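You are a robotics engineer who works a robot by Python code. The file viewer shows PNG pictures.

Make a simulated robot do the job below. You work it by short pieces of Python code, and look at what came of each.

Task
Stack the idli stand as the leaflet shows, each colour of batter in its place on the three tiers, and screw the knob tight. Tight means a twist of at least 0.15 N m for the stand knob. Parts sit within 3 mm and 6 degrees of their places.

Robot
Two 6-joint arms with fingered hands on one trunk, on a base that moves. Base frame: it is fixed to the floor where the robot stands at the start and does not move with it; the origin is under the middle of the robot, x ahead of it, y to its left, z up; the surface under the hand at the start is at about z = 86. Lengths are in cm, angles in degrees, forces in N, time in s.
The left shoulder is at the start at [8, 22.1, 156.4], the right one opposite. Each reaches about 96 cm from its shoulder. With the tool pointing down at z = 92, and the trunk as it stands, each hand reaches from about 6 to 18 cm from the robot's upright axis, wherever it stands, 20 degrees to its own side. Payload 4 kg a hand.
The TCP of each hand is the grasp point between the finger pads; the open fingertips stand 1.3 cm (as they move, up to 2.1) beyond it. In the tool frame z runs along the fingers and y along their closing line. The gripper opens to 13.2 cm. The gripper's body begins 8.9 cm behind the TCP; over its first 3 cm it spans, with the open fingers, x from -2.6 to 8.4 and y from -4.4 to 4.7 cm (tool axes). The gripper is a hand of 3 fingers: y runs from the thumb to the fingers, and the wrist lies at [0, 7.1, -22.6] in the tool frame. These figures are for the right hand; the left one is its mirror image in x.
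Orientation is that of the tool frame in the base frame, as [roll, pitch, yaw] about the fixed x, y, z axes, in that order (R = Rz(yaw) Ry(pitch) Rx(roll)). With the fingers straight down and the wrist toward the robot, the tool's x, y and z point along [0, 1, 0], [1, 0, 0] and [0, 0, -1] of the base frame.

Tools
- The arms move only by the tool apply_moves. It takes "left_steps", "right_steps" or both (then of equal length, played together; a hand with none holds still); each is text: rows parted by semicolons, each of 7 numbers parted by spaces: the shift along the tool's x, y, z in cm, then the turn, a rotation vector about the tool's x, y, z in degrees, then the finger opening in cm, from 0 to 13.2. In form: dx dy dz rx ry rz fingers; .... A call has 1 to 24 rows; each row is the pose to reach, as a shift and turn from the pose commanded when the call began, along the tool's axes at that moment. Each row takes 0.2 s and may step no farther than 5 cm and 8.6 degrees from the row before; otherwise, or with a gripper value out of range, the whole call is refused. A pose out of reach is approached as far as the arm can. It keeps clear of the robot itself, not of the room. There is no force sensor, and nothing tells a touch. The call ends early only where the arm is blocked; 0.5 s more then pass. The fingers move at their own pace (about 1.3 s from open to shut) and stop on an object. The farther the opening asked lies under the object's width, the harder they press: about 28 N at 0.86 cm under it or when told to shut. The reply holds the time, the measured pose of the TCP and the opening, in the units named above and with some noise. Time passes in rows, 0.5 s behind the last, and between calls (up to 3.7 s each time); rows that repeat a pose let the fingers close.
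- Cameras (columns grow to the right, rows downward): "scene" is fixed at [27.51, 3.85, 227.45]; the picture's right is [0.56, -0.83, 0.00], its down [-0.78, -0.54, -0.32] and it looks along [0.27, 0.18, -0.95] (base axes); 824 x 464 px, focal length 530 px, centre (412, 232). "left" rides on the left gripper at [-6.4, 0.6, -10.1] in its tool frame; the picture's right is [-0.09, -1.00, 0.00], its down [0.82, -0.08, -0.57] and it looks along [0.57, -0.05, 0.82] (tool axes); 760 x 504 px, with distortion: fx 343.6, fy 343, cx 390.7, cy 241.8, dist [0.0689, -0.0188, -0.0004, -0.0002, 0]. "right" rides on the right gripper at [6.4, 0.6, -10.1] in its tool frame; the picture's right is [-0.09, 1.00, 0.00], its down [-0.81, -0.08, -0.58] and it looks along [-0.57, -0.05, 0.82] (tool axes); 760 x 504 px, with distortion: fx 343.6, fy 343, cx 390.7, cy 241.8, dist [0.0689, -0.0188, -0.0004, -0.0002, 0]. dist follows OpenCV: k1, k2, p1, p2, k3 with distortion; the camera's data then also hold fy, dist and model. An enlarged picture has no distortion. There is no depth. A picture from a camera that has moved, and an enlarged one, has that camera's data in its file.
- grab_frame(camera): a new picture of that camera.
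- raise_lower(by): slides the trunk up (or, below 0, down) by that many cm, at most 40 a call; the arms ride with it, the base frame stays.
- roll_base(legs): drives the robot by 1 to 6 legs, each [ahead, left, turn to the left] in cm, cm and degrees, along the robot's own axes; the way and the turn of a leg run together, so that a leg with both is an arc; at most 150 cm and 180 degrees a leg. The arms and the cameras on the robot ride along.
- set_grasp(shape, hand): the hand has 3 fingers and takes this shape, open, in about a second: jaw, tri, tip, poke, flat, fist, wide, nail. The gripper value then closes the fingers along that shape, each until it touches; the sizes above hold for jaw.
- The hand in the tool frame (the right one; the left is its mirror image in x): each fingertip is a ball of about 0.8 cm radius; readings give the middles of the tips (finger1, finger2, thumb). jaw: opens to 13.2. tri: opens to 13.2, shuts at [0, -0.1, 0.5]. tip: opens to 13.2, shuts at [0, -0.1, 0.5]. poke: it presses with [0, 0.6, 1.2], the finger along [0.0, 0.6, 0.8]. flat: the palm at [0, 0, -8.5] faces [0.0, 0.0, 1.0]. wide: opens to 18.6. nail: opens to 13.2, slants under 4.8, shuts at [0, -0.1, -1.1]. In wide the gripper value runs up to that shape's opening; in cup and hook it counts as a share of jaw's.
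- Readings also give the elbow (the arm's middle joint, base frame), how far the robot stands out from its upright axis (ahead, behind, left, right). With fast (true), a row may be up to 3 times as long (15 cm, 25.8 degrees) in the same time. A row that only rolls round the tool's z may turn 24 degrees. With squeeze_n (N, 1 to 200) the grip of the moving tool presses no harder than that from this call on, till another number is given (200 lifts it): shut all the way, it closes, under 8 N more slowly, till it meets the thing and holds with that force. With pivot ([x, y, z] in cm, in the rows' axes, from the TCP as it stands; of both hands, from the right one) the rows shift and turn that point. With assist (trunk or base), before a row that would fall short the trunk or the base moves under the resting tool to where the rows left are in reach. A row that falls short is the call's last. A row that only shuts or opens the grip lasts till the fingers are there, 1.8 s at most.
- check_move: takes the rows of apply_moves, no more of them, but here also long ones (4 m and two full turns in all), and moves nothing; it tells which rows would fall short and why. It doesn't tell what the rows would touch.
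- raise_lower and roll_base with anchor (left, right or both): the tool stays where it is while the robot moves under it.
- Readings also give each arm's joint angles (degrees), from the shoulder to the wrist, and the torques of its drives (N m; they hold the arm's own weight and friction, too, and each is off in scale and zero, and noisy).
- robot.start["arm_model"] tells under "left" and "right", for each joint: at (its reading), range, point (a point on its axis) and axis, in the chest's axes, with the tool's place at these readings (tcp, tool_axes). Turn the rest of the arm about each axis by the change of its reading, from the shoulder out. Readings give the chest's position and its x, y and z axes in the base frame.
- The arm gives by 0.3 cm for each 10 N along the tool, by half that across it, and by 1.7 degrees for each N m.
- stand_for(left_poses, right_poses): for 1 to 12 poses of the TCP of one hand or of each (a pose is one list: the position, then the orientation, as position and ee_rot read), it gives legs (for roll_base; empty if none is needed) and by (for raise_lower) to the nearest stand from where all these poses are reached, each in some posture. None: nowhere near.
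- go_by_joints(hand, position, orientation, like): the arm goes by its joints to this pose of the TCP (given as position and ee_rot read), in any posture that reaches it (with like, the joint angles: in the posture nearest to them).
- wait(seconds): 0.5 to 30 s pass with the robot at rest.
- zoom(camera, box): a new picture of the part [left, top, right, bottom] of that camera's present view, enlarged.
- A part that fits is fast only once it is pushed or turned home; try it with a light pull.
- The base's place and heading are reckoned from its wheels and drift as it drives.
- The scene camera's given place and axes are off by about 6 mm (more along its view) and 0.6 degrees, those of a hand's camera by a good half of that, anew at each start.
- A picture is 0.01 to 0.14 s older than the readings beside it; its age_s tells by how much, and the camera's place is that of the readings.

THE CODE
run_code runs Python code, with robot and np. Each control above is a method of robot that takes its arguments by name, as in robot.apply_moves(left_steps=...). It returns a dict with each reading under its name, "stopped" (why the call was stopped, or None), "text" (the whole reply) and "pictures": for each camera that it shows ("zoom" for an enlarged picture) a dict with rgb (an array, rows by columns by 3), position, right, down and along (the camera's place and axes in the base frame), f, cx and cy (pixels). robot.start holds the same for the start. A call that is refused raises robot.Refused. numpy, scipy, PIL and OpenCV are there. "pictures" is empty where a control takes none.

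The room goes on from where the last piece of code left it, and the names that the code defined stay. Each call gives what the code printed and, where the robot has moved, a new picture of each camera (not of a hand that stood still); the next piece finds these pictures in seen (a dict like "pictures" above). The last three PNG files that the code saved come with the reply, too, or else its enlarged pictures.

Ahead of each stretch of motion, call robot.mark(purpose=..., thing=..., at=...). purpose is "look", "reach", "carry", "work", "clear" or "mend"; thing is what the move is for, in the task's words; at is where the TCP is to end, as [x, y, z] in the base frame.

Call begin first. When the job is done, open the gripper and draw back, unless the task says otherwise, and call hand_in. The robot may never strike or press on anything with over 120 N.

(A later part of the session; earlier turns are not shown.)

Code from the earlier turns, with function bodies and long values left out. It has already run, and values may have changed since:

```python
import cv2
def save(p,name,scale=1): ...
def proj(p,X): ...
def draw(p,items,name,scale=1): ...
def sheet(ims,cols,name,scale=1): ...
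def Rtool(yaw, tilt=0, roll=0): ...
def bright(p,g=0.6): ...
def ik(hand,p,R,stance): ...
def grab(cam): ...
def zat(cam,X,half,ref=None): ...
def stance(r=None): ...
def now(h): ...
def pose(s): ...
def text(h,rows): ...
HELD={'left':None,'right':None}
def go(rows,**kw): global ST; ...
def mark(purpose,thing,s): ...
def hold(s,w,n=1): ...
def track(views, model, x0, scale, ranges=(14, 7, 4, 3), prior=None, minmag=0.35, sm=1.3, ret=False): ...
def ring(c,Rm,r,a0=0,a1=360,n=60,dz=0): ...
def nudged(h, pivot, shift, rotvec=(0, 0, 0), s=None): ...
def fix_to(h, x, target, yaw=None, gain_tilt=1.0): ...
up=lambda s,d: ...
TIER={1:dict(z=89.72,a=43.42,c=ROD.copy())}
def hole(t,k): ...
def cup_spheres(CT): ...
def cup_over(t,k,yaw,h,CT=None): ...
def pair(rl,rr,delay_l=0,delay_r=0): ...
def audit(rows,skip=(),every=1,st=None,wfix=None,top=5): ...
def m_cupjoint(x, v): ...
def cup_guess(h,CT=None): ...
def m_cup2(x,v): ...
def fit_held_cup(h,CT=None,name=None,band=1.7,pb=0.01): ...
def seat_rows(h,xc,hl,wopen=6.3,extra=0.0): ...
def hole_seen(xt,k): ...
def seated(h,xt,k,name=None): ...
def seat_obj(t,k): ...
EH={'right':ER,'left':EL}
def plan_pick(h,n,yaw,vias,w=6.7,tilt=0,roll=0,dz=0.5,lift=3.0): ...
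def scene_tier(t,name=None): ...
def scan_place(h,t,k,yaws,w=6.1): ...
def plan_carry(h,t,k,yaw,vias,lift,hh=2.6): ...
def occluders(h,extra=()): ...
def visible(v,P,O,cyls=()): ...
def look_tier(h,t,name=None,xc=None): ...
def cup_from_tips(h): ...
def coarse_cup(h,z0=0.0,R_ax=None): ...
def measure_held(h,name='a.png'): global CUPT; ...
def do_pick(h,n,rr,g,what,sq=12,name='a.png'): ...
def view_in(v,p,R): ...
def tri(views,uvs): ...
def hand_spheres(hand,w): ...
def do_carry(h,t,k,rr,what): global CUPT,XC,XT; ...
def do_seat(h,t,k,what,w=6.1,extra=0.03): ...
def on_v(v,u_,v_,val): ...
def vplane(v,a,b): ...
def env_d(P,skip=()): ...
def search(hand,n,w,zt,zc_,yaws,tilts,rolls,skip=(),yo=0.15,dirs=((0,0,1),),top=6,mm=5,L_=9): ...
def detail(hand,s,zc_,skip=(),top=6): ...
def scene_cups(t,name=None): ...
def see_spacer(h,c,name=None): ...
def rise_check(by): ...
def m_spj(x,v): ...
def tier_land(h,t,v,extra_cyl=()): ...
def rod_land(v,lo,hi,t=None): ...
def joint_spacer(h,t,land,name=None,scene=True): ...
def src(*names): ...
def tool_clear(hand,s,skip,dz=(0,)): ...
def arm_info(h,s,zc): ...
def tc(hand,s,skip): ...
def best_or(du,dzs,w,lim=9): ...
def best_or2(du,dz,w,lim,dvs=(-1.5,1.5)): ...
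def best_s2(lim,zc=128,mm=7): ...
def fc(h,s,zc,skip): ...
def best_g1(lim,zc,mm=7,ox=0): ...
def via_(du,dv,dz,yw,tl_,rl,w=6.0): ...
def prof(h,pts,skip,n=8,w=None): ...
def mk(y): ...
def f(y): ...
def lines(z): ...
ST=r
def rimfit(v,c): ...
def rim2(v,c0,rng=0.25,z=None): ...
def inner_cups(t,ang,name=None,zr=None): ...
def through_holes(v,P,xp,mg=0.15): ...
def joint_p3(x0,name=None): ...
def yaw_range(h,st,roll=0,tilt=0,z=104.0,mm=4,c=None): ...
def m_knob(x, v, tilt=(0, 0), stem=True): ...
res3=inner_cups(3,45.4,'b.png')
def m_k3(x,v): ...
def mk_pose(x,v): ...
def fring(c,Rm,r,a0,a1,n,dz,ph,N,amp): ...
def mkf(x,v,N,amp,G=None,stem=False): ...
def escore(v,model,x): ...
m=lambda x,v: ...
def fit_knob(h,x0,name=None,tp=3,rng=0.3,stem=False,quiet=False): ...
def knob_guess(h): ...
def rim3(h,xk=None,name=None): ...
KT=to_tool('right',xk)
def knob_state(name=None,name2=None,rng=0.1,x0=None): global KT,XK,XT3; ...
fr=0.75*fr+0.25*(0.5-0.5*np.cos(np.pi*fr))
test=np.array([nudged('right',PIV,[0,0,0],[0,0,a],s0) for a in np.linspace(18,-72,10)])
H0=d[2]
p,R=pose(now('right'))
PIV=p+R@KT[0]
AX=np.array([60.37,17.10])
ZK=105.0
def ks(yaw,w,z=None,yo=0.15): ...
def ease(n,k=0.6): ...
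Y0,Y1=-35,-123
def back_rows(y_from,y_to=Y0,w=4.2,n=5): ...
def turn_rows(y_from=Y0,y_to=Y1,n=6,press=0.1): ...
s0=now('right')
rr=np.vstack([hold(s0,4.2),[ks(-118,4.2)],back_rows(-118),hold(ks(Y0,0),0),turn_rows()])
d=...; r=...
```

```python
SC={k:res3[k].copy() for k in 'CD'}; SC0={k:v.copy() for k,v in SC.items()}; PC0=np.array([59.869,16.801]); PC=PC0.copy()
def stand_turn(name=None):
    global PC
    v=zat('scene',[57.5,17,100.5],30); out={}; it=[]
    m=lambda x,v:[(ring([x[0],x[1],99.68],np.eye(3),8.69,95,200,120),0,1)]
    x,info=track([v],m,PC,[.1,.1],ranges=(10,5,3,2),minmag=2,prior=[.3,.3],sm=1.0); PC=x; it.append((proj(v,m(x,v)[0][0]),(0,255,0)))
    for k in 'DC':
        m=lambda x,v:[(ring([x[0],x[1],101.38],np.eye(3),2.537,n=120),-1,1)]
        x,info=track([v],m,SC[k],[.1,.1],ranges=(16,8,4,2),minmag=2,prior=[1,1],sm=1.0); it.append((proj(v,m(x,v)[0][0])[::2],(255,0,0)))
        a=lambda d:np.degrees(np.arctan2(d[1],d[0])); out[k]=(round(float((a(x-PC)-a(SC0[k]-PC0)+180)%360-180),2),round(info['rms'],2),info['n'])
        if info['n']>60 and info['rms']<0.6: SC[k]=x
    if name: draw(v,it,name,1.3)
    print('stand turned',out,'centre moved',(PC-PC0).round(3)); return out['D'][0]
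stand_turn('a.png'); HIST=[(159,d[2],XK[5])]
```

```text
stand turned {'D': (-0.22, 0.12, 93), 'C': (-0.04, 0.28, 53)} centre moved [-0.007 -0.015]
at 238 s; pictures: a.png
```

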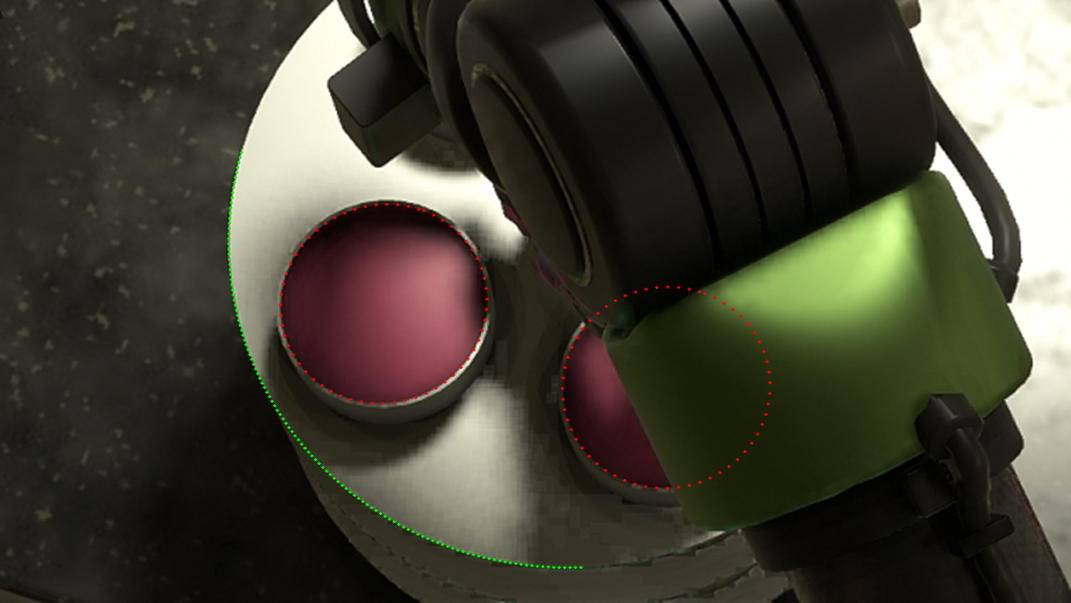

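```python
import io,contextlib
def quiet(f,*a,**k):
    with contextlib.redirect_stdout(io.StringIO()): return f(*a,**k)
def report(dturn,name=None):
    global d
    ph0=HIST[-1][2]; d=quiet(knob_state,name); a=quiet(stand_turn)
    slip=((XK[5]-ph0+dturn)+11.25)%22.5-11.25; HIST.append((HIST[-1][0]+dturn,d[2],XK[5]))
    print(f"t {ST['t']} total {HIST[-1][0]:.0f} height {d[2]:.3f} lag {slip:.1f} stand {a:.2f} moved {(PC-PC0).round(2)} in tool {KT[0].round(2)} torques {ST['right_joint torques']} grip {ST['right_grip_width']}")
    return slip,a
def stroke(y_end=Y1,n=6,press=0.12,**kw):
    global ZK
    s0=now('right'); ZK=105.0-(2.305-HIST[-1][1])
    rr=np.vstack([hold(s0,4.2),back_rows(s0[3]),hold(ks(Y0,0),0),turn_rows(Y0,y_end,n,press)])
    mark('work','knob',rr[-1]); r=quiet(go,{'right':rr},**kw); assert r['stopped'] is None, r['text']
    return report(Y0-y_end)
for i in range(4):
    slip,a=stroke()
    if abs(slip)>4 or abs(a)>1.5: break
```

```text
t 243.5 total 247 height 2.280 lag 0.4 stand -0.21 moved [-0.01 -0.01] in tool [-0.02  0.19 -0.63] torques [-1.94, 10.02, 0.06, 8.79, 0.79, 0.19, 0.64] grip 2.64
t 248.8 total 335 height 2.258 lag -0.1 stand -0.21 moved [-0.01 -0.01] in tool [-0.02  0.14 -0.63] torques [-2.58, 10.44, -0.32, 8.18, 0.49, 0.08, 0.49] grip 2.76
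t 254.0 total 423 height 2.228 lag 2.2 stand -0.20 moved [-0.01 -0.01] in tool [-0.06  0.12 -0.66] torques [-2.68, 11.8, -0.51, 8.77, 0.81, 0.2, 0.47] grip 2.87
t 259.3 total 511 height 2.217 lag 0.5 stand -0.21 moved [-0.01 -0.01] in tool [-0.09  0.17 -0.67] torques [-2.71, 9.53, -0.24, 8.94, 0.47, 0.16, 0.41] grip 2.73
at 259 s; pictures: scene, 1209_zoom.png, 1214_zoom.png, 1222_zoom.png
```

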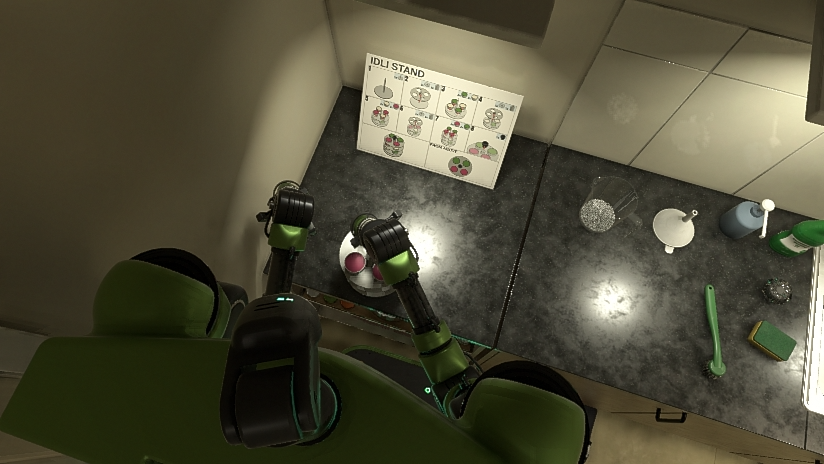

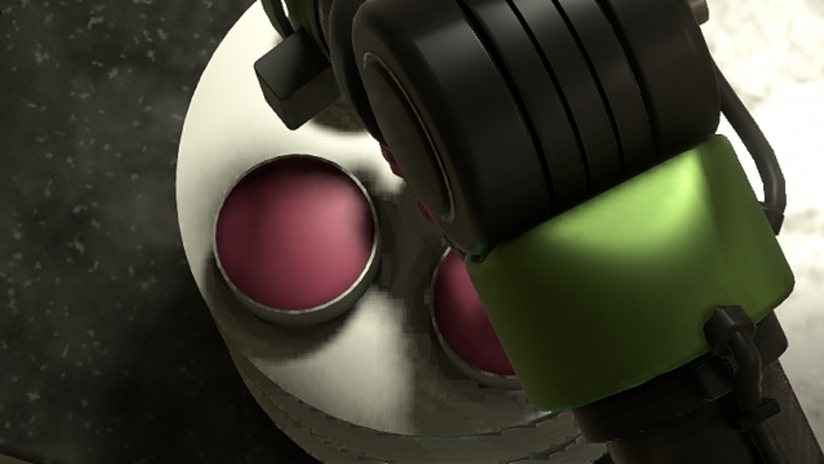

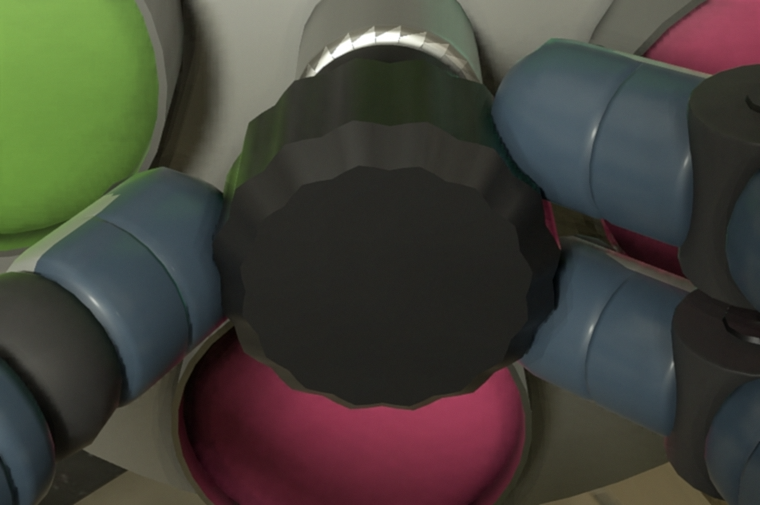

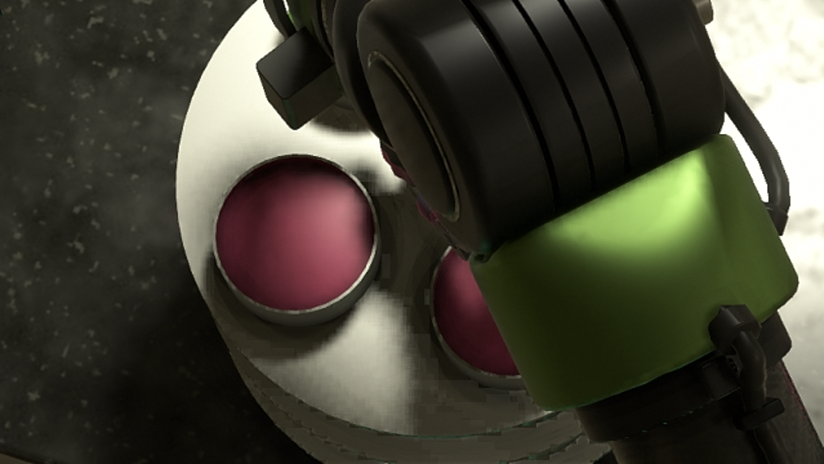

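```python
def recentre(gain=0.7):
    global AX
    R=Rtool(now('right')[3]); AX=AX+gain*(R@np.r_[KT[0][0],KT[0][1]-0.16,0])[:2]
for i in range(6):
    recentre(); slip,a=stroke()
    if abs(slip)>4 or abs(a)>1.5: break
print(AX); quiet(knob_state,'a.png')
```

```text
t 264.5 total 599 height 2.192 lag 0.8 stand -0.16 moved [-0.01 -0.01] in tool [-0.06  0.15 -0.58] torques [-3.25, 8.63, -0.14, 9.84, 0.67, -0.28, 0.57] grip 2.74
t 270.0 total 687 height 2.157 lag 0.9 stand -0.21 moved [-0.01 -0.02] in tool [ 0.03  0.23 -0.58] torques [-2.04, 9.06, -0.38, 7.97, -0.06, -0.01, 0.41] grip 2.72
t 275.0 total 775 height 2.136 lag 2.3 stand -0.20 moved [-0.02 -0.02] in tool [ 0.02  0.13 -0.56] torques [-0.94, 9.55, -0.67, 8.62, 0.07, -0.11, 0.36] grip 2.7
t 280.5 total 863 height 2.113 lag 0.6 stand -0.18 moved [-0.02 -0.01] in tool [-0.01  0.12 -0.58] torques [-3.42, 10.63, 0.34, 9.17, 1.04, 0.4, 0.68] grip 2.77
t 285.7 total 951 height 2.081 lag 0.5 stand -0.17 moved [-0.02 -0.02] in tool [-0.1   0.23 -0.63] torques [-3.5, 9.77, -0.42, 9.21, 0.89, -0.04, 0.65] grip 2.65
t 291.0 total 1039 height 2.056 lag 0.1 stand -0.17 moved [-0.02 -0.02] in tool [-0.05  0.24 -0.66] torques [-2.85, 9.41, -0.39, 8.85, 0.87, -0.2, 0.79] grip 2.68
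[60.216 17.146]
at 291 s; pictures: scene, a.png
```

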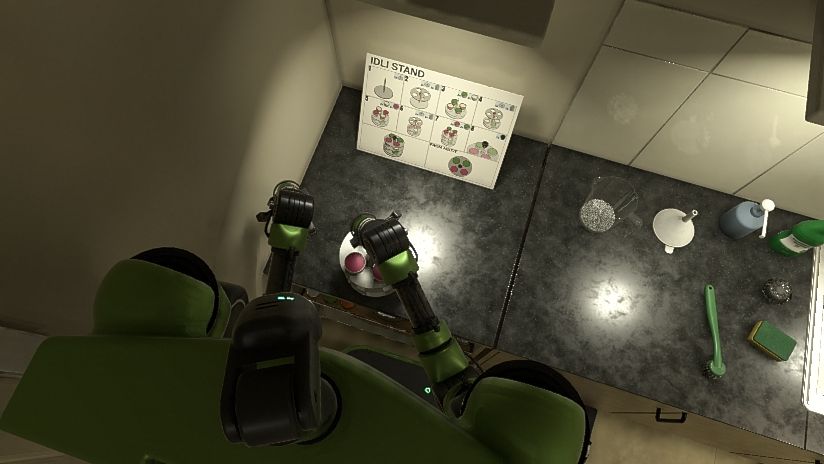

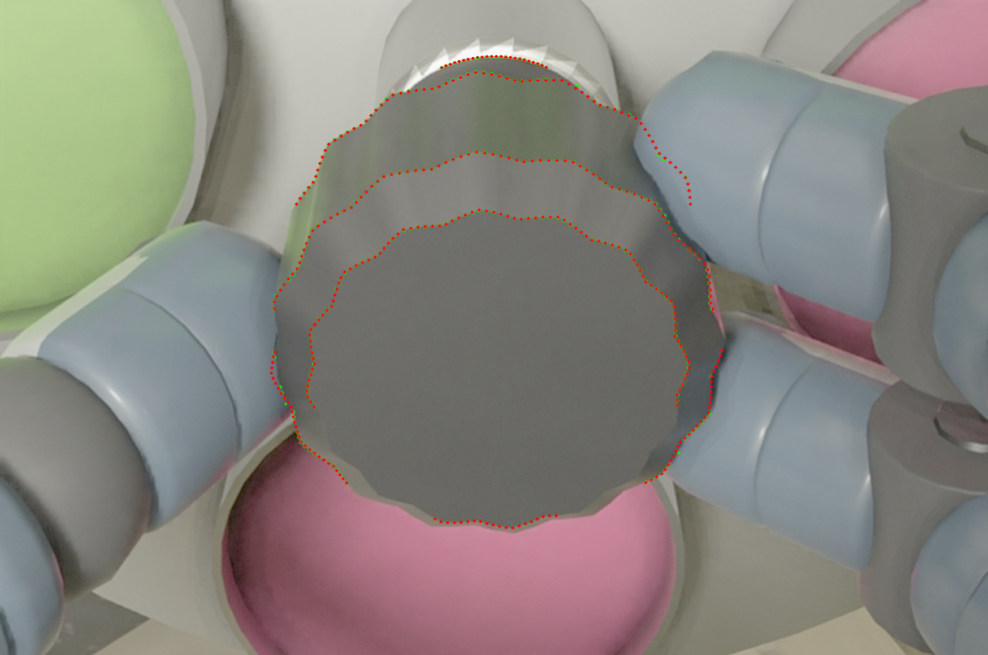

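```python
LREF=grab('left'); SREF=zat('scene',[58,17,95],42)
def begin_stroke(dy,press=0.25,**kw):
    global ZK
    s0=now('right'); ZK=105.0-(2.305-HIST[-1][1])
    rr=np.vstack([hold(s0,4.2),back_rows(s0[3]),hold(ks(Y0,0),0),[ks(Y0-dy*f,0,ZK-press*min(1,3*f)) for f in ease(3,0.5)]])
    mark('work','knob',rr[-1]); r=quiet(go,{'right':rr},**kw); assert r['stopped'] is None, r['text']
    return report(dy)
def more(dy,press=0.25,n=3,**kw):
    y=now('right')[3]; rr=np.array([ks(y-dy*f,0,ZK-press) for f in ease(n,0.5)])
    mark('work','knob',rr[-1]); r=quiet(go,{'right':rr},**kw); assert r['stopped'] is None, r['text']
    return report(dy)
def careful_stroke():
    s,a=begin_stroke(30)
    for k in range(2):
        if abs(s)>4 or abs(a)>1.2: return False
        s,a=more(29)
    return not (abs(s)>4 or abs(a)>1.2)
recentre(0.4); free=careful_stroke(); print(free)
```

```text
Traceback (most recent call last):
  File "code187", line 13, in careful_stroke
    s,a=begin_stroke(30)
        ~~~~~~~~~~~~^^^^
  File "code187", line 6, in begin_stroke
    mark('work','knob',rr[-1]); r=quiet(go,{'right':rr},**kw); assert r['stopped'] is None, r['text']
                                  ~~~~~^^^^^^^^^^^^^^^^^^^^^^
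  File "code185", line 3, in quiet
    with contextlib.redirect_stdout(io.StringIO()): return f(*a,**k)
                                                           ~^^^^^^^^
  File "code22", line 82, in go
    r=robot.apply_moves(**{h+'_steps':text(h,rr[a:b]) for h,rr in rows.items()},**kw); ST=r
Refused: row 8 steps farther than a row can; nothing moved
at 291 s; pictures: scene, 1314_zoom.png
```

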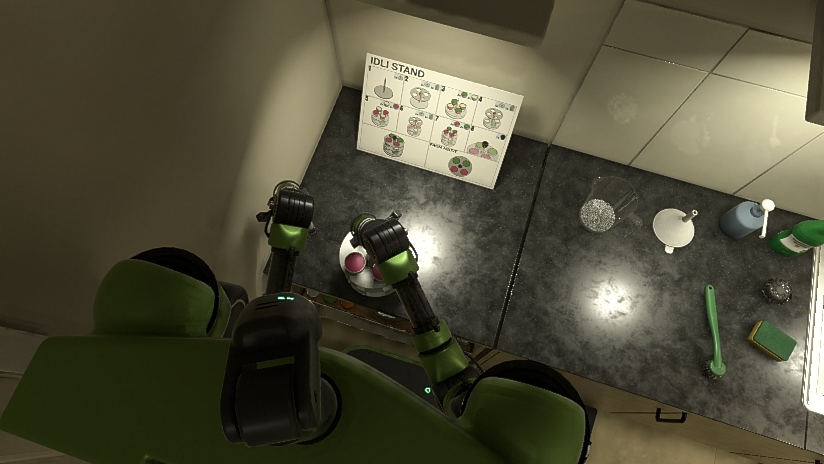

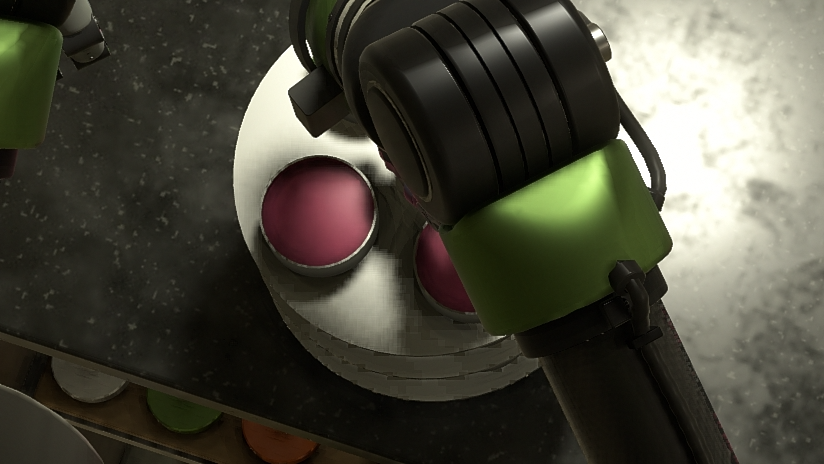

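```python
def begin_stroke(dy,press=0.25,**kw):
    global ZK
    s0=now('right'); ZK=105.0-(2.305-HIST[-1][1])
    rr=np.vstack([hold(s0,4.2),back_rows(s0[3]),hold(ks(Y0,0),0),[ks(Y0-dy*f,0,ZK-press*min(1,3*f)) for f in ease(4,0.25)]])
    mark('work','knob',rr[-1]); r=quiet(go,{'right':rr},**kw); assert r['stopped'] is None, r['text']
    return report(dy)
def more(dy,press=0.25,n=4,**kw):
    y=now('right')[3]; rr=np.array([ks(y-dy*f,0,ZK-press) for f in ease(n,0.25)])
    mark('work','knob',rr[-1]); r=quiet(go,{'right':rr},**kw); assert r['stopped'] is None, r['text']
    return report(dy)
free=careful_stroke(); print(free)
```

```text
t 295.8 total 1069 height 2.036 lag -0.1 stand -0.18 moved [-0.03 -0.02] in tool [ 0.04  0.24 -0.66] torques [-2.06, 11.03, -0.68, 8.16, 0.5, -0.3, 0.54] grip 2.79
t 297.1 total 1098 height 2.029 lag 0.1 stand -0.16 moved [-0.02 -0.02] in tool [ 0.04  0.2  -0.68] torques [-2.41, 11.0, -0.11, 7.35, 0.46, 0.08, 0.53] grip 2.8
t 298.5 total 1127 height 2.035 lag 0.2 stand -0.20 moved [-0.03 -0.02] in tool [ 0.06  0.12 -0.69] torques [-2.11, 7.65, -0.31, 8.15, 0.54, -0.54, 0.55] grip 2.8
True
at 298 s; pictures: scene, 1342_zoom.png, 1347_zoom.png, 1355_zoom.png
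```

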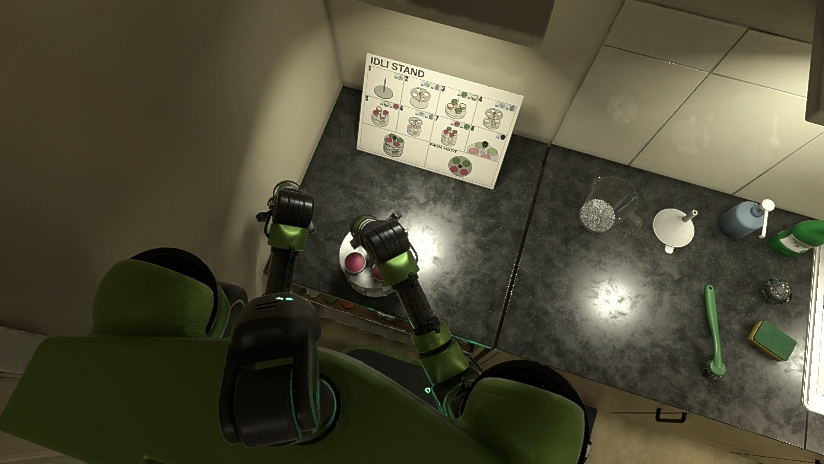

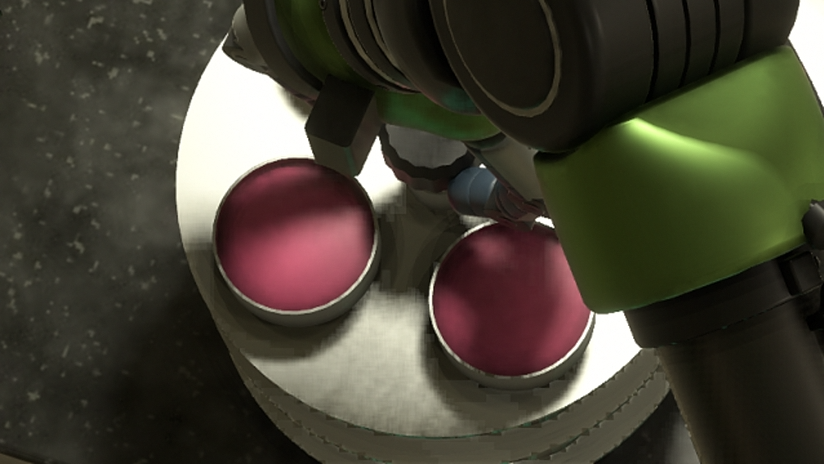

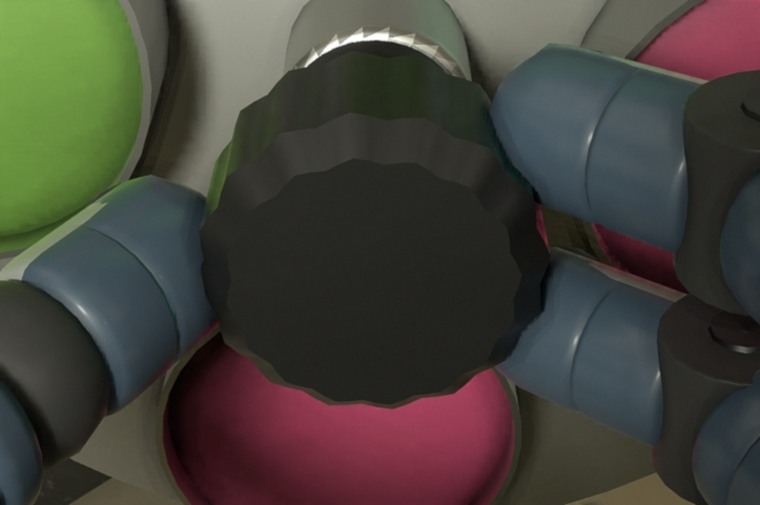

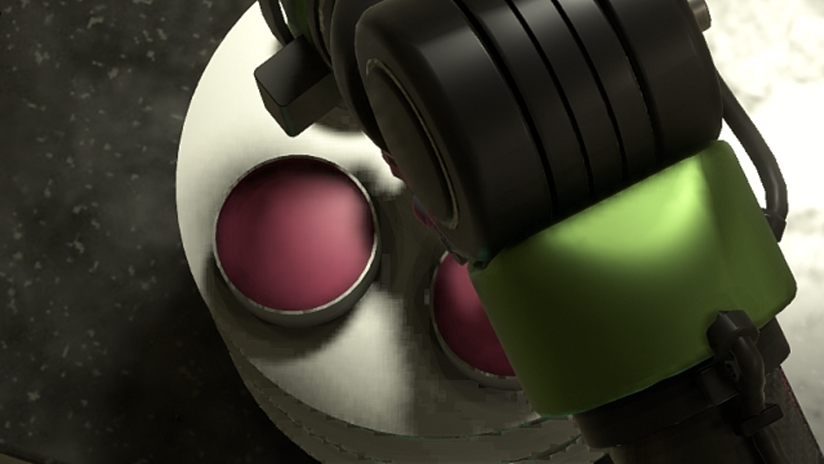

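```python
for i in range(3):
    recentre(0.4); free=careful_stroke()
    if not free: break
print(free); quiet(knob_state,'a.png'); stand_turn('b.png')
```

```text
Traceback (most recent call last):
  File "code187", line 13, in careful_stroke
    s,a=begin_stroke(30)
        ~~~~~~~~~~~~^^^^
  File "code188", line 5, in begin_stroke
    mark('work','knob',rr[-1]); r=quiet(go,{'right':rr},**kw); assert r['stopped'] is None, r['text']
                                  ~~~~~^^^^^^^^^^^^^^^^^^^^^^
  File "code185", line 3, in quiet
    with contextlib.redirect_stdout(io.StringIO()): return f(*a,**k)
                                                           ~^^^^^^^^
  File "code22", line 82, in go
    r=robot.apply_moves(**{h+'_steps':text(h,rr[a:b]) for h,rr in rows.items()},**kw); ST=r
Refused: row 2 steps farther than a row can; nothing moved
at 298 s; pictures: scene
```

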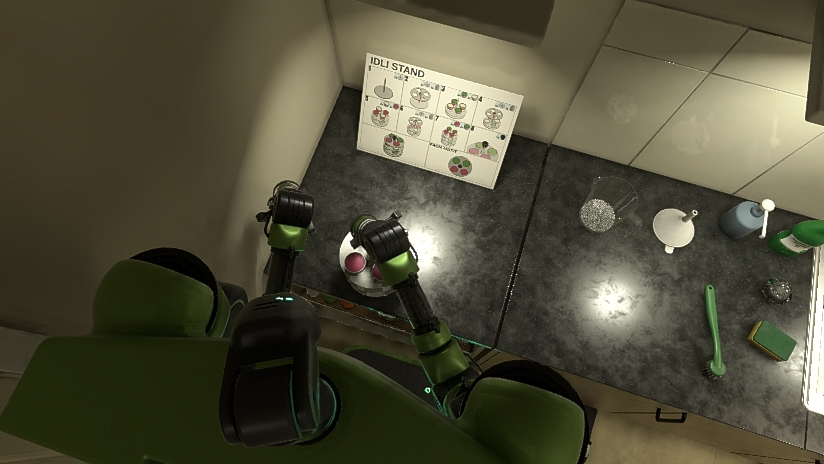

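```python
def begin_stroke(dy,press=0.25,**kw):
    global ZK
    s0=now('right'); ZK=105.0-(2.305-HIST[-1][1]); B=back_rows(s0[3]); B[:,2]=np.linspace(s0[2],ZK,6)[1:]
    rr=np.vstack([hold(s0,4.2),B,hold(ks(Y0,0),0),[ks(Y0-dy*f,0,ZK-press*min(1,3*f)) for f in ease(4,0.25)]])
    mark('work','knob',rr[-1]); r=quiet(go,{'right':rr},**kw); assert r['stopped'] is None, r['text']
    return report(dy)
for i in range(3):
    if i: recentre(0.4)
    free=careful_stroke()
    if not free: break
print(free); quiet(knob_state,'a.png'); stand_turn('b.png')
```

```text
t 303.0 total 1157 height 2.017 lag 2.6 stand -0.17 moved [-0.03 -0.02] in tool [-0.08  0.3  -0.69] torques [-1.49, 10.91, -0.32, 8.15, 0.5, -0.42, 0.64] grip 2.85
t 304.4 total 1186 height 2.005 lag 0.2 stand -0.14 moved [-0.03 -0.02] in tool [-0.07  0.25 -0.71] torques [-2.48, 8.48, 0.26, 7.78, 0.4, -0.37, 0.61] grip 2.86
t 305.7 total 1215 height 2.009 lag 0.2 stand -0.17 moved [-0.03 -0.02] in tool [-0.06  0.21 -0.69] torques [-3.83, 9.23, -0.48, 9.39, 0.73, -0.14, 0.7] grip 2.85
t 310.8 total 1245 height 1.985 lag 1.1 stand -0.17 moved [-0.03 -0.02] in tool [ 0.06  0.22 -0.63] torques [-1.8, 11.74, 0.3, 7.41, 0.59, 0.46, 0.14] grip 2.85
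t 312.1 total 1274 height 1.981 lag 0.5 stand -0.13 moved [-0.03 -0.01] in tool [ 0.07  0.21 -0.63] torques [-1.96, 9.77, 0.23, 7.84, 0.44, 0.1, 0.44] grip 2.86
t 313.4 total 1303 height 1.990 lag 0.4 stand -0.21 moved [-0.04 -0.02] in tool [ 0.1   0.15 -0.64] torques [-2.75, 8.77, 0.18, 8.13, 0.39, -0.26, 0.49] grip 2.81
t 318.1 total 1333 height 2.250 lag 11.0 stand -0.16 moved [-0.04 -0.02] in tool [ 0.14  0.33 -0.88] torques [-0.66, 11.59, -0.21, 7.53, -0.08, -0.16, 0.4] grip 2.91
False
stand turned {'D': (-0.17, 0.14, 114), 'C': (-0.11, 0.11, 107)} centre moved [-0.037 -0.019]
at 318 s; pictures: scene, right, a.png, b.png
```

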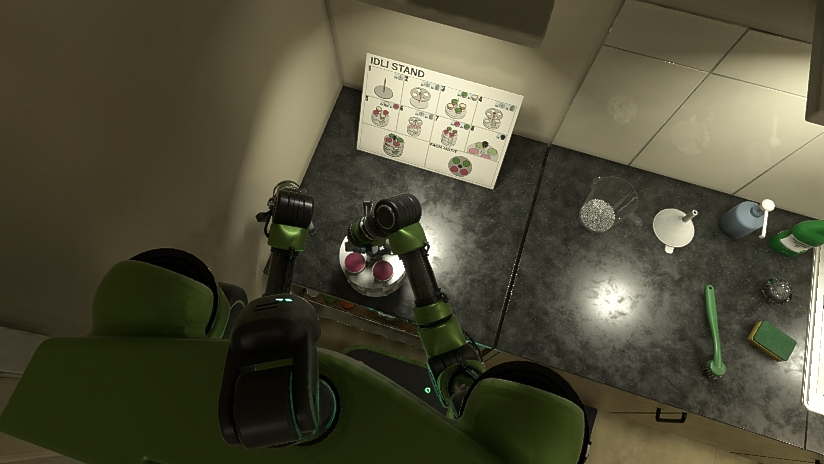

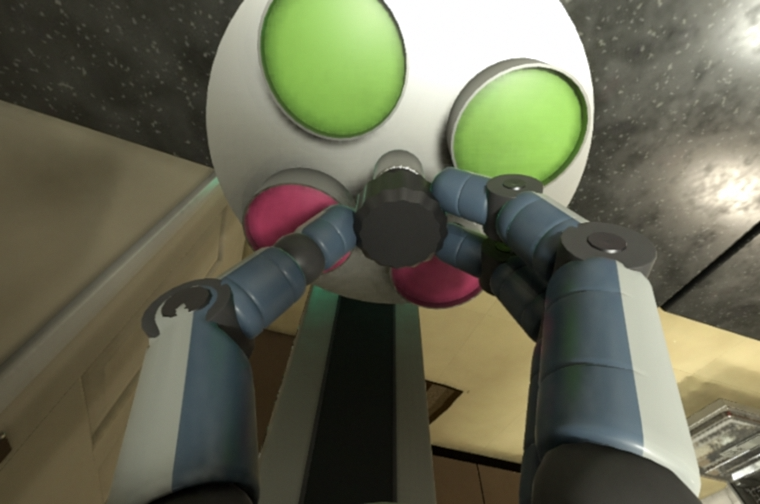

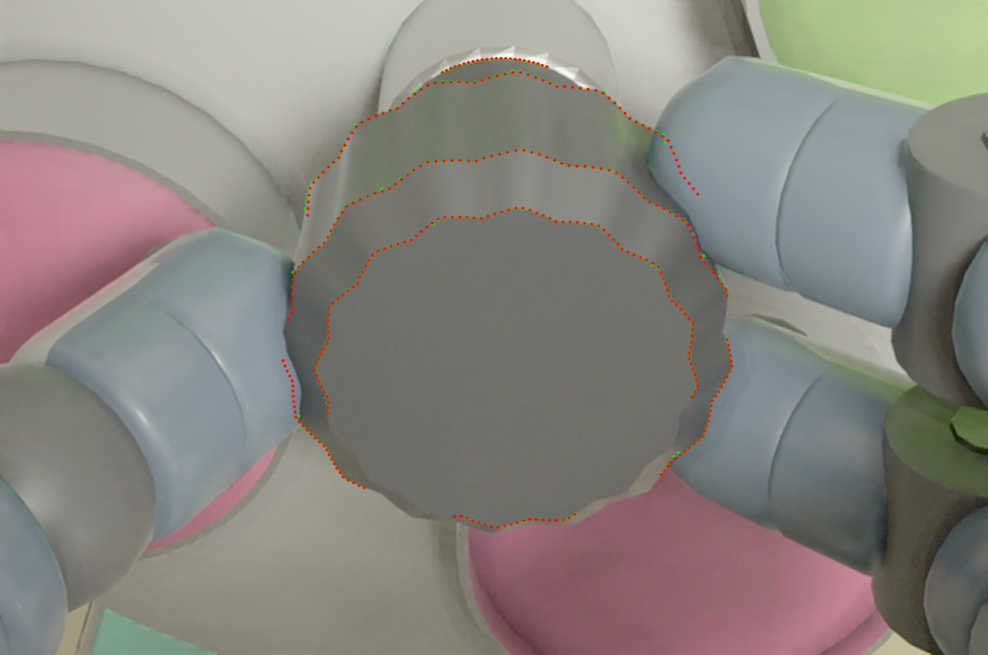

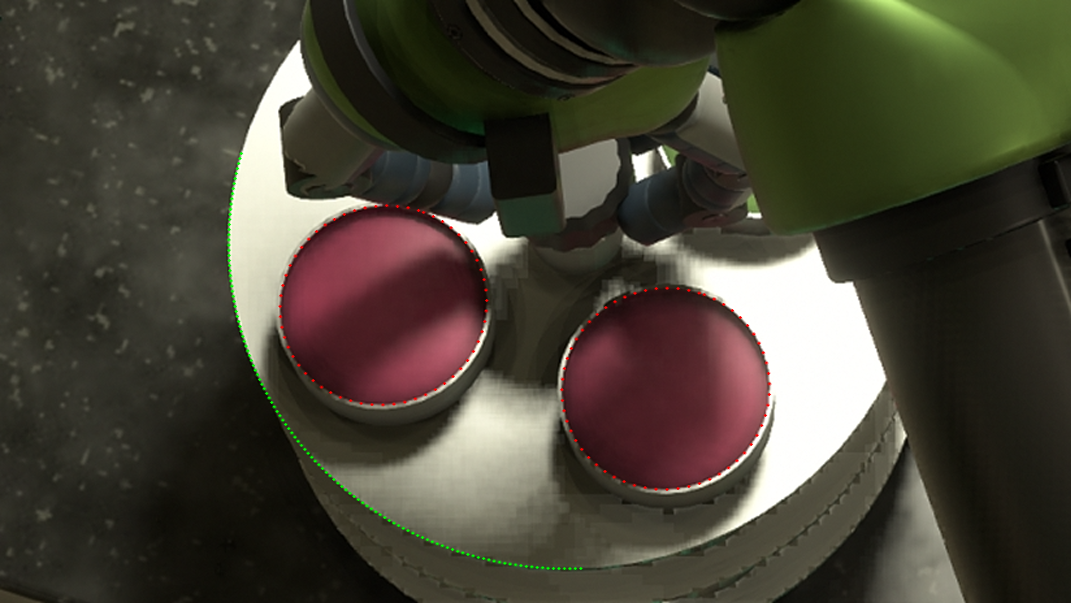

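```python
HIST.pop(); print(HIST[-1]); report(30); print(XK,KT)
```

```text
(1303, np.float64(1.9899120125218417), np.float64(0.579788576046493))
t 318.1 total 1333 height 1.971 lag 1.4 stand -0.16 moved [-0.04 -0.02] in tool [-0.04  0.38 -0.6 ] torques [-0.66, 11.59, -0.21, 7.53, -0.08, -0.16, 0.4] grip 2.91
[ 59.915  16.699 105.118   0.143  -0.178  16.964] (array([-0.039,  0.382, -0.604]), array([ 0.005, -0.003, -1.   ]))
at 318 s; pictures: 1464_zoom.png, 1472_zoom.png
```

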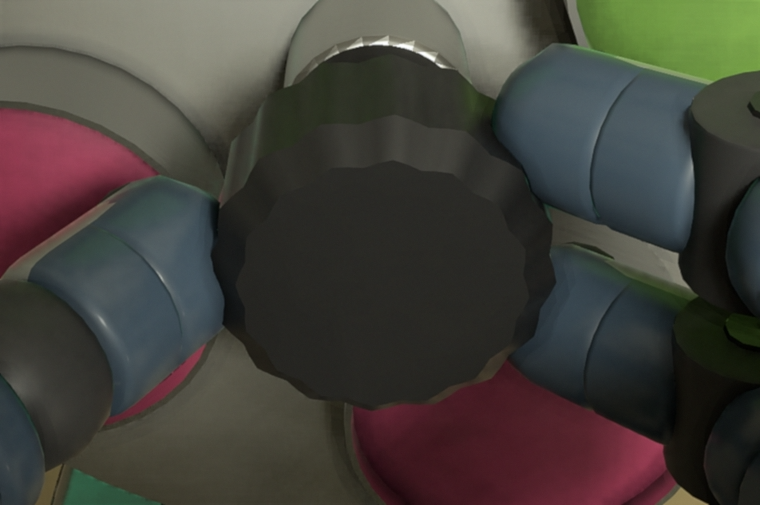

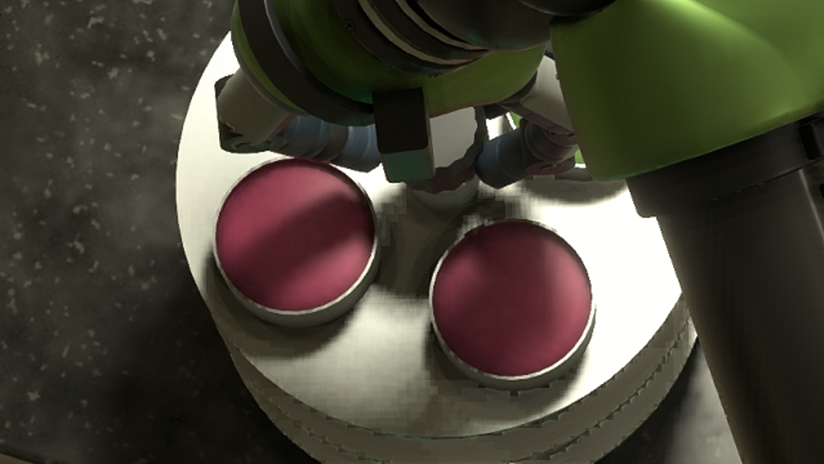

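```python
def report(dturn,name=None):
    global d
    ph0=HIST[-1][2]; d=quiet(knob_state,name,None,0.2)
    if abs(d[2]-HIST[-1][1])>0.06: d=quiet(knob_state,name,None,0.3)
    a=quiet(stand_turn)
    slip=((XK[5]-ph0+dturn)+11.25)%22.5-11.25; HIST.append((HIST[-1][0]+dturn,d[2],XK[5]))
    print(f"t {ST['t']} total {HIST[-1][0]:.0f} height {d[2]:.3f} lag {slip:.1f} stand {a:.2f} moved {(PC-PC0).round(2)} in tool {KT[0].round(2)} torques {ST['right_joint torques']} grip {ST['right_grip_width']}")
    return slip,a
ok=lambda s,a: abs(s)<=4 and abs(a)<=1.2
free=ok(*more(29)) and ok(*more(29))
for i in range(2):
    if not free: break
    recentre(0.4); free=careful_stroke()
print(free,now('right')); quiet(knob_state,'a.png'); stand_turn('b.png')
```

```text
t 319.5 total 1362 height 1.962 lag 0.4 stand -0.11 moved [-0.03 -0.02] in tool [-0.02  0.31 -0.61] torques [-1.99, 8.41, -0.04, 7.09, 0.03, -0.59, 0.5] grip 2.92
t 320.8 total 1391 height 1.967 lag 0.5 stand -0.42 moved [-0.04 -0.02] in tool [-0.    0.27 -0.62] torques [-3.29, 6.45, -0.5, 6.63, 0.56, -1.0, 0.7] grip 2.9
t 325.3 total 1421 height 1.954 lag 0.6 stand -0.76 moved [-0.04 -0.02] in tool [ 0.1   0.19 -0.67] torques [-0.74, 11.07, -0.17, 7.95, 0.16, -0.09, 0.5] grip 2.66
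t 326.7 total 1450 height 1.955 lag 0.6 stand -1.30 moved [-0.04 -0.02] in tool [ 0.11  0.17 -0.65] torques [-1.91, 9.05, -0.85, 8.19, 0.33, -0.31, 0.6] grip 2.63
False [ 60.203  17.224 104.412 -94.      0.      0.      0.   ]
stand turned {'D': (-1.3, 0.1, 86), 'C': (-1.33, 0.09, 93)} centre moved [-0.037 -0.022]
at 327 s; pictures: scene, right, a.png, b.png
```

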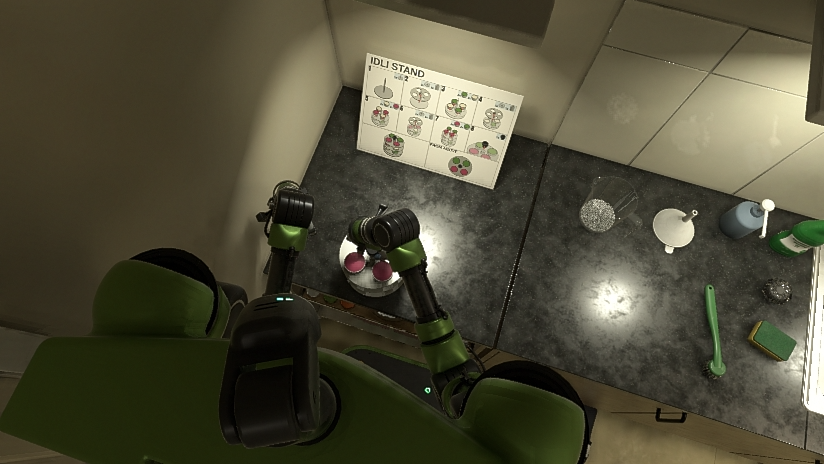

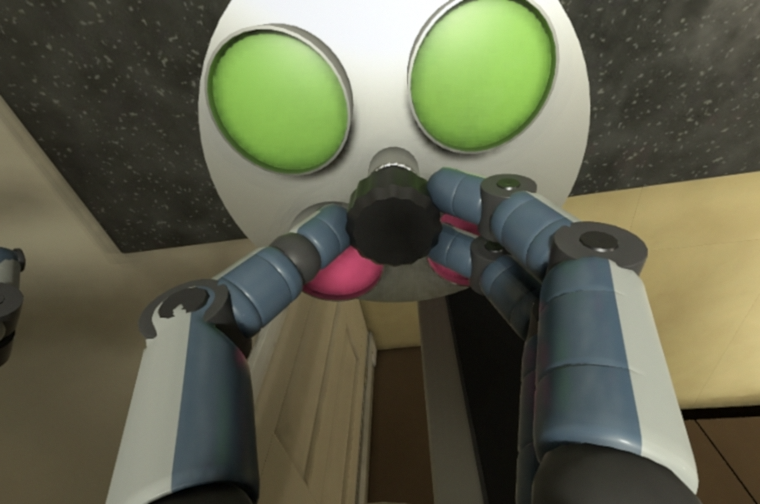

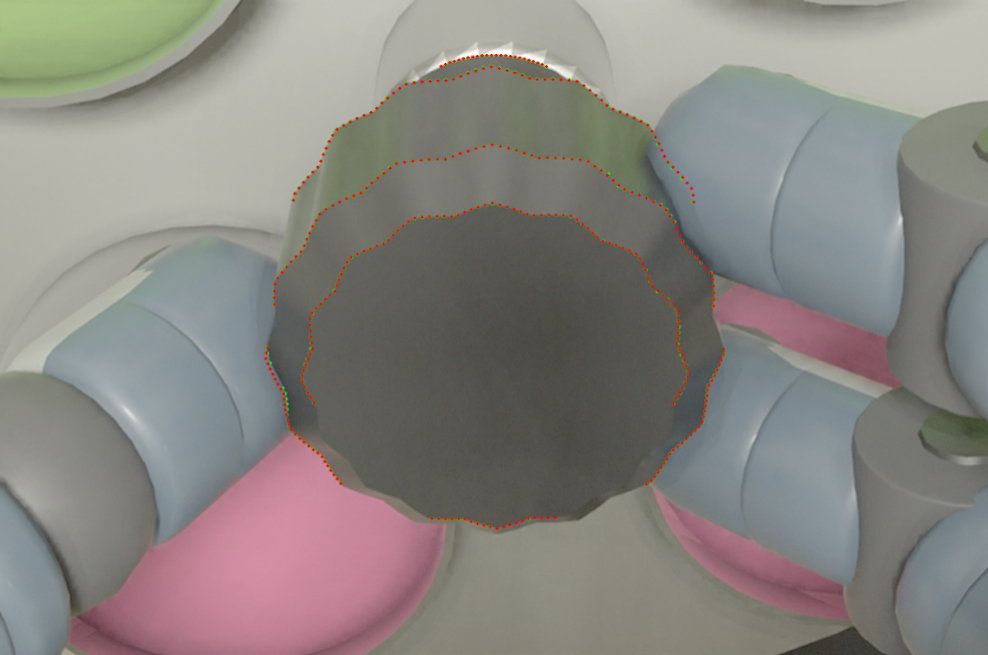

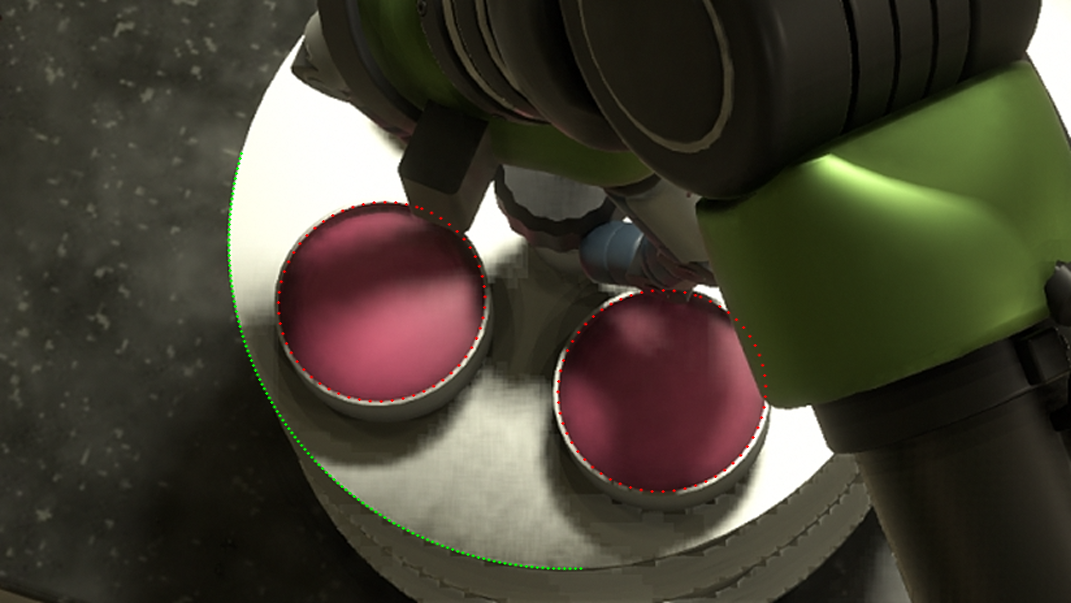

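```python
zL0=zat('left',[57,21,94],75)
def flow_at(a,b,X,half=14):
    uv=proj(a,np.array(X,float)).ravel(); x,y=int(uv[0]),int(uv[1])
    A=a['rgb'].astype(np.float32).mean(2)[y-half:y+half,max(0,x-half):x+half]; B=b['rgb'].astype(np.float32).mean(2)[y-half:y+half,max(0,x-half):x+half]
    return cv2.phaseCorrelate(A,B)
L1=grab('left')
sheet([bright(LREF,0.6)['rgb'][130:400,:380],bright(L1,0.6)['rgb'][130:400,:380]],2,'c.png')
s,a=more(29); quiet(knob_state,'a.png')
```

```text
t 328.1 total 1479 height 1.965 lag 0.3 stand -2.18 moved [-0.05 -0.03] in tool [ 0.11  0.15 -0.66] torques [-1.32, 8.46, -0.82, 8.5, 0.01, -0.1, 0.34] grip 2.58
at 328 s; pictures: scene, right, c.png, a.png
```

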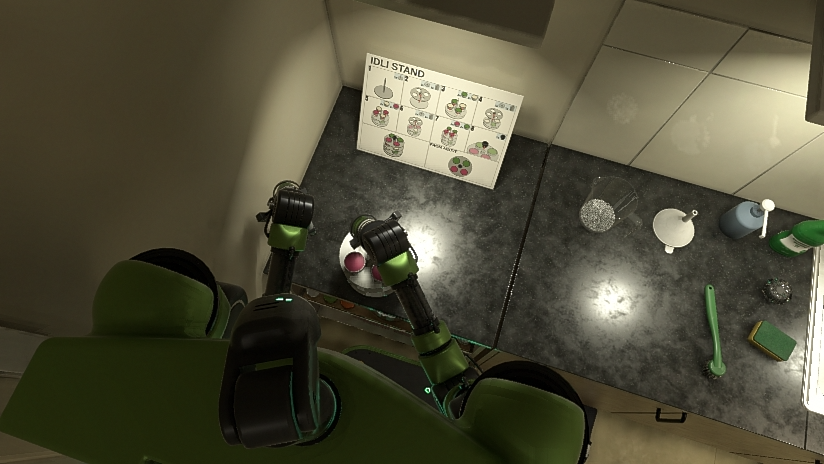

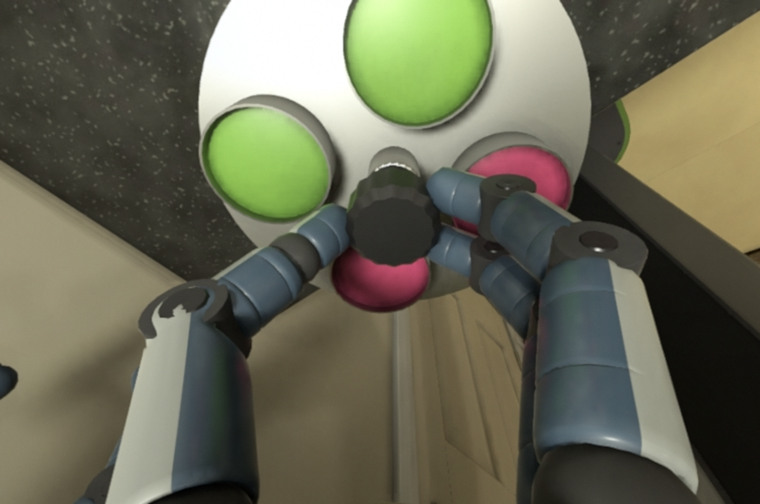

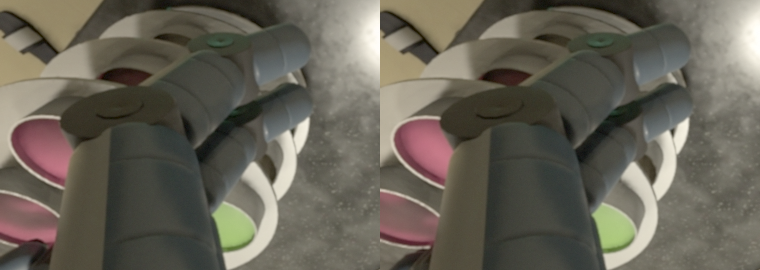

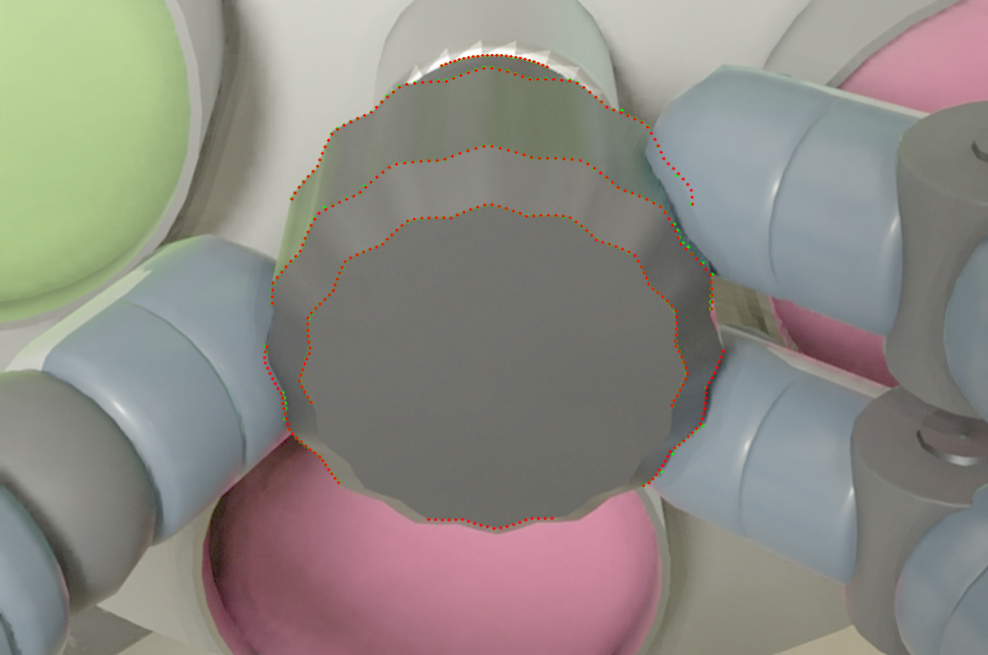

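```python
def cmp_left(ref,name='a.png'):
    z=zat('left',[57,21,94],75); a=bright(ref,0.55)['rgb'].mean(2); b=bright(z,0.55)['rgb'].mean(2)
    sheet([bright(z,0.55)['rgb'],np.dstack([a,b,b]).astype(np.uint8)],2,name); return z
zL1=cmp_left(zL0)
a=bright(LREF,0.55)['rgb'].mean(2); b=bright(grab('left'),0.55)['rgb'].mean(2); save(np.dstack([a,b,b]).astype(np.uint8)[120:420,:400],'b.png',3)
```

```text
at 328 s; pictures: a.png, b.png
```

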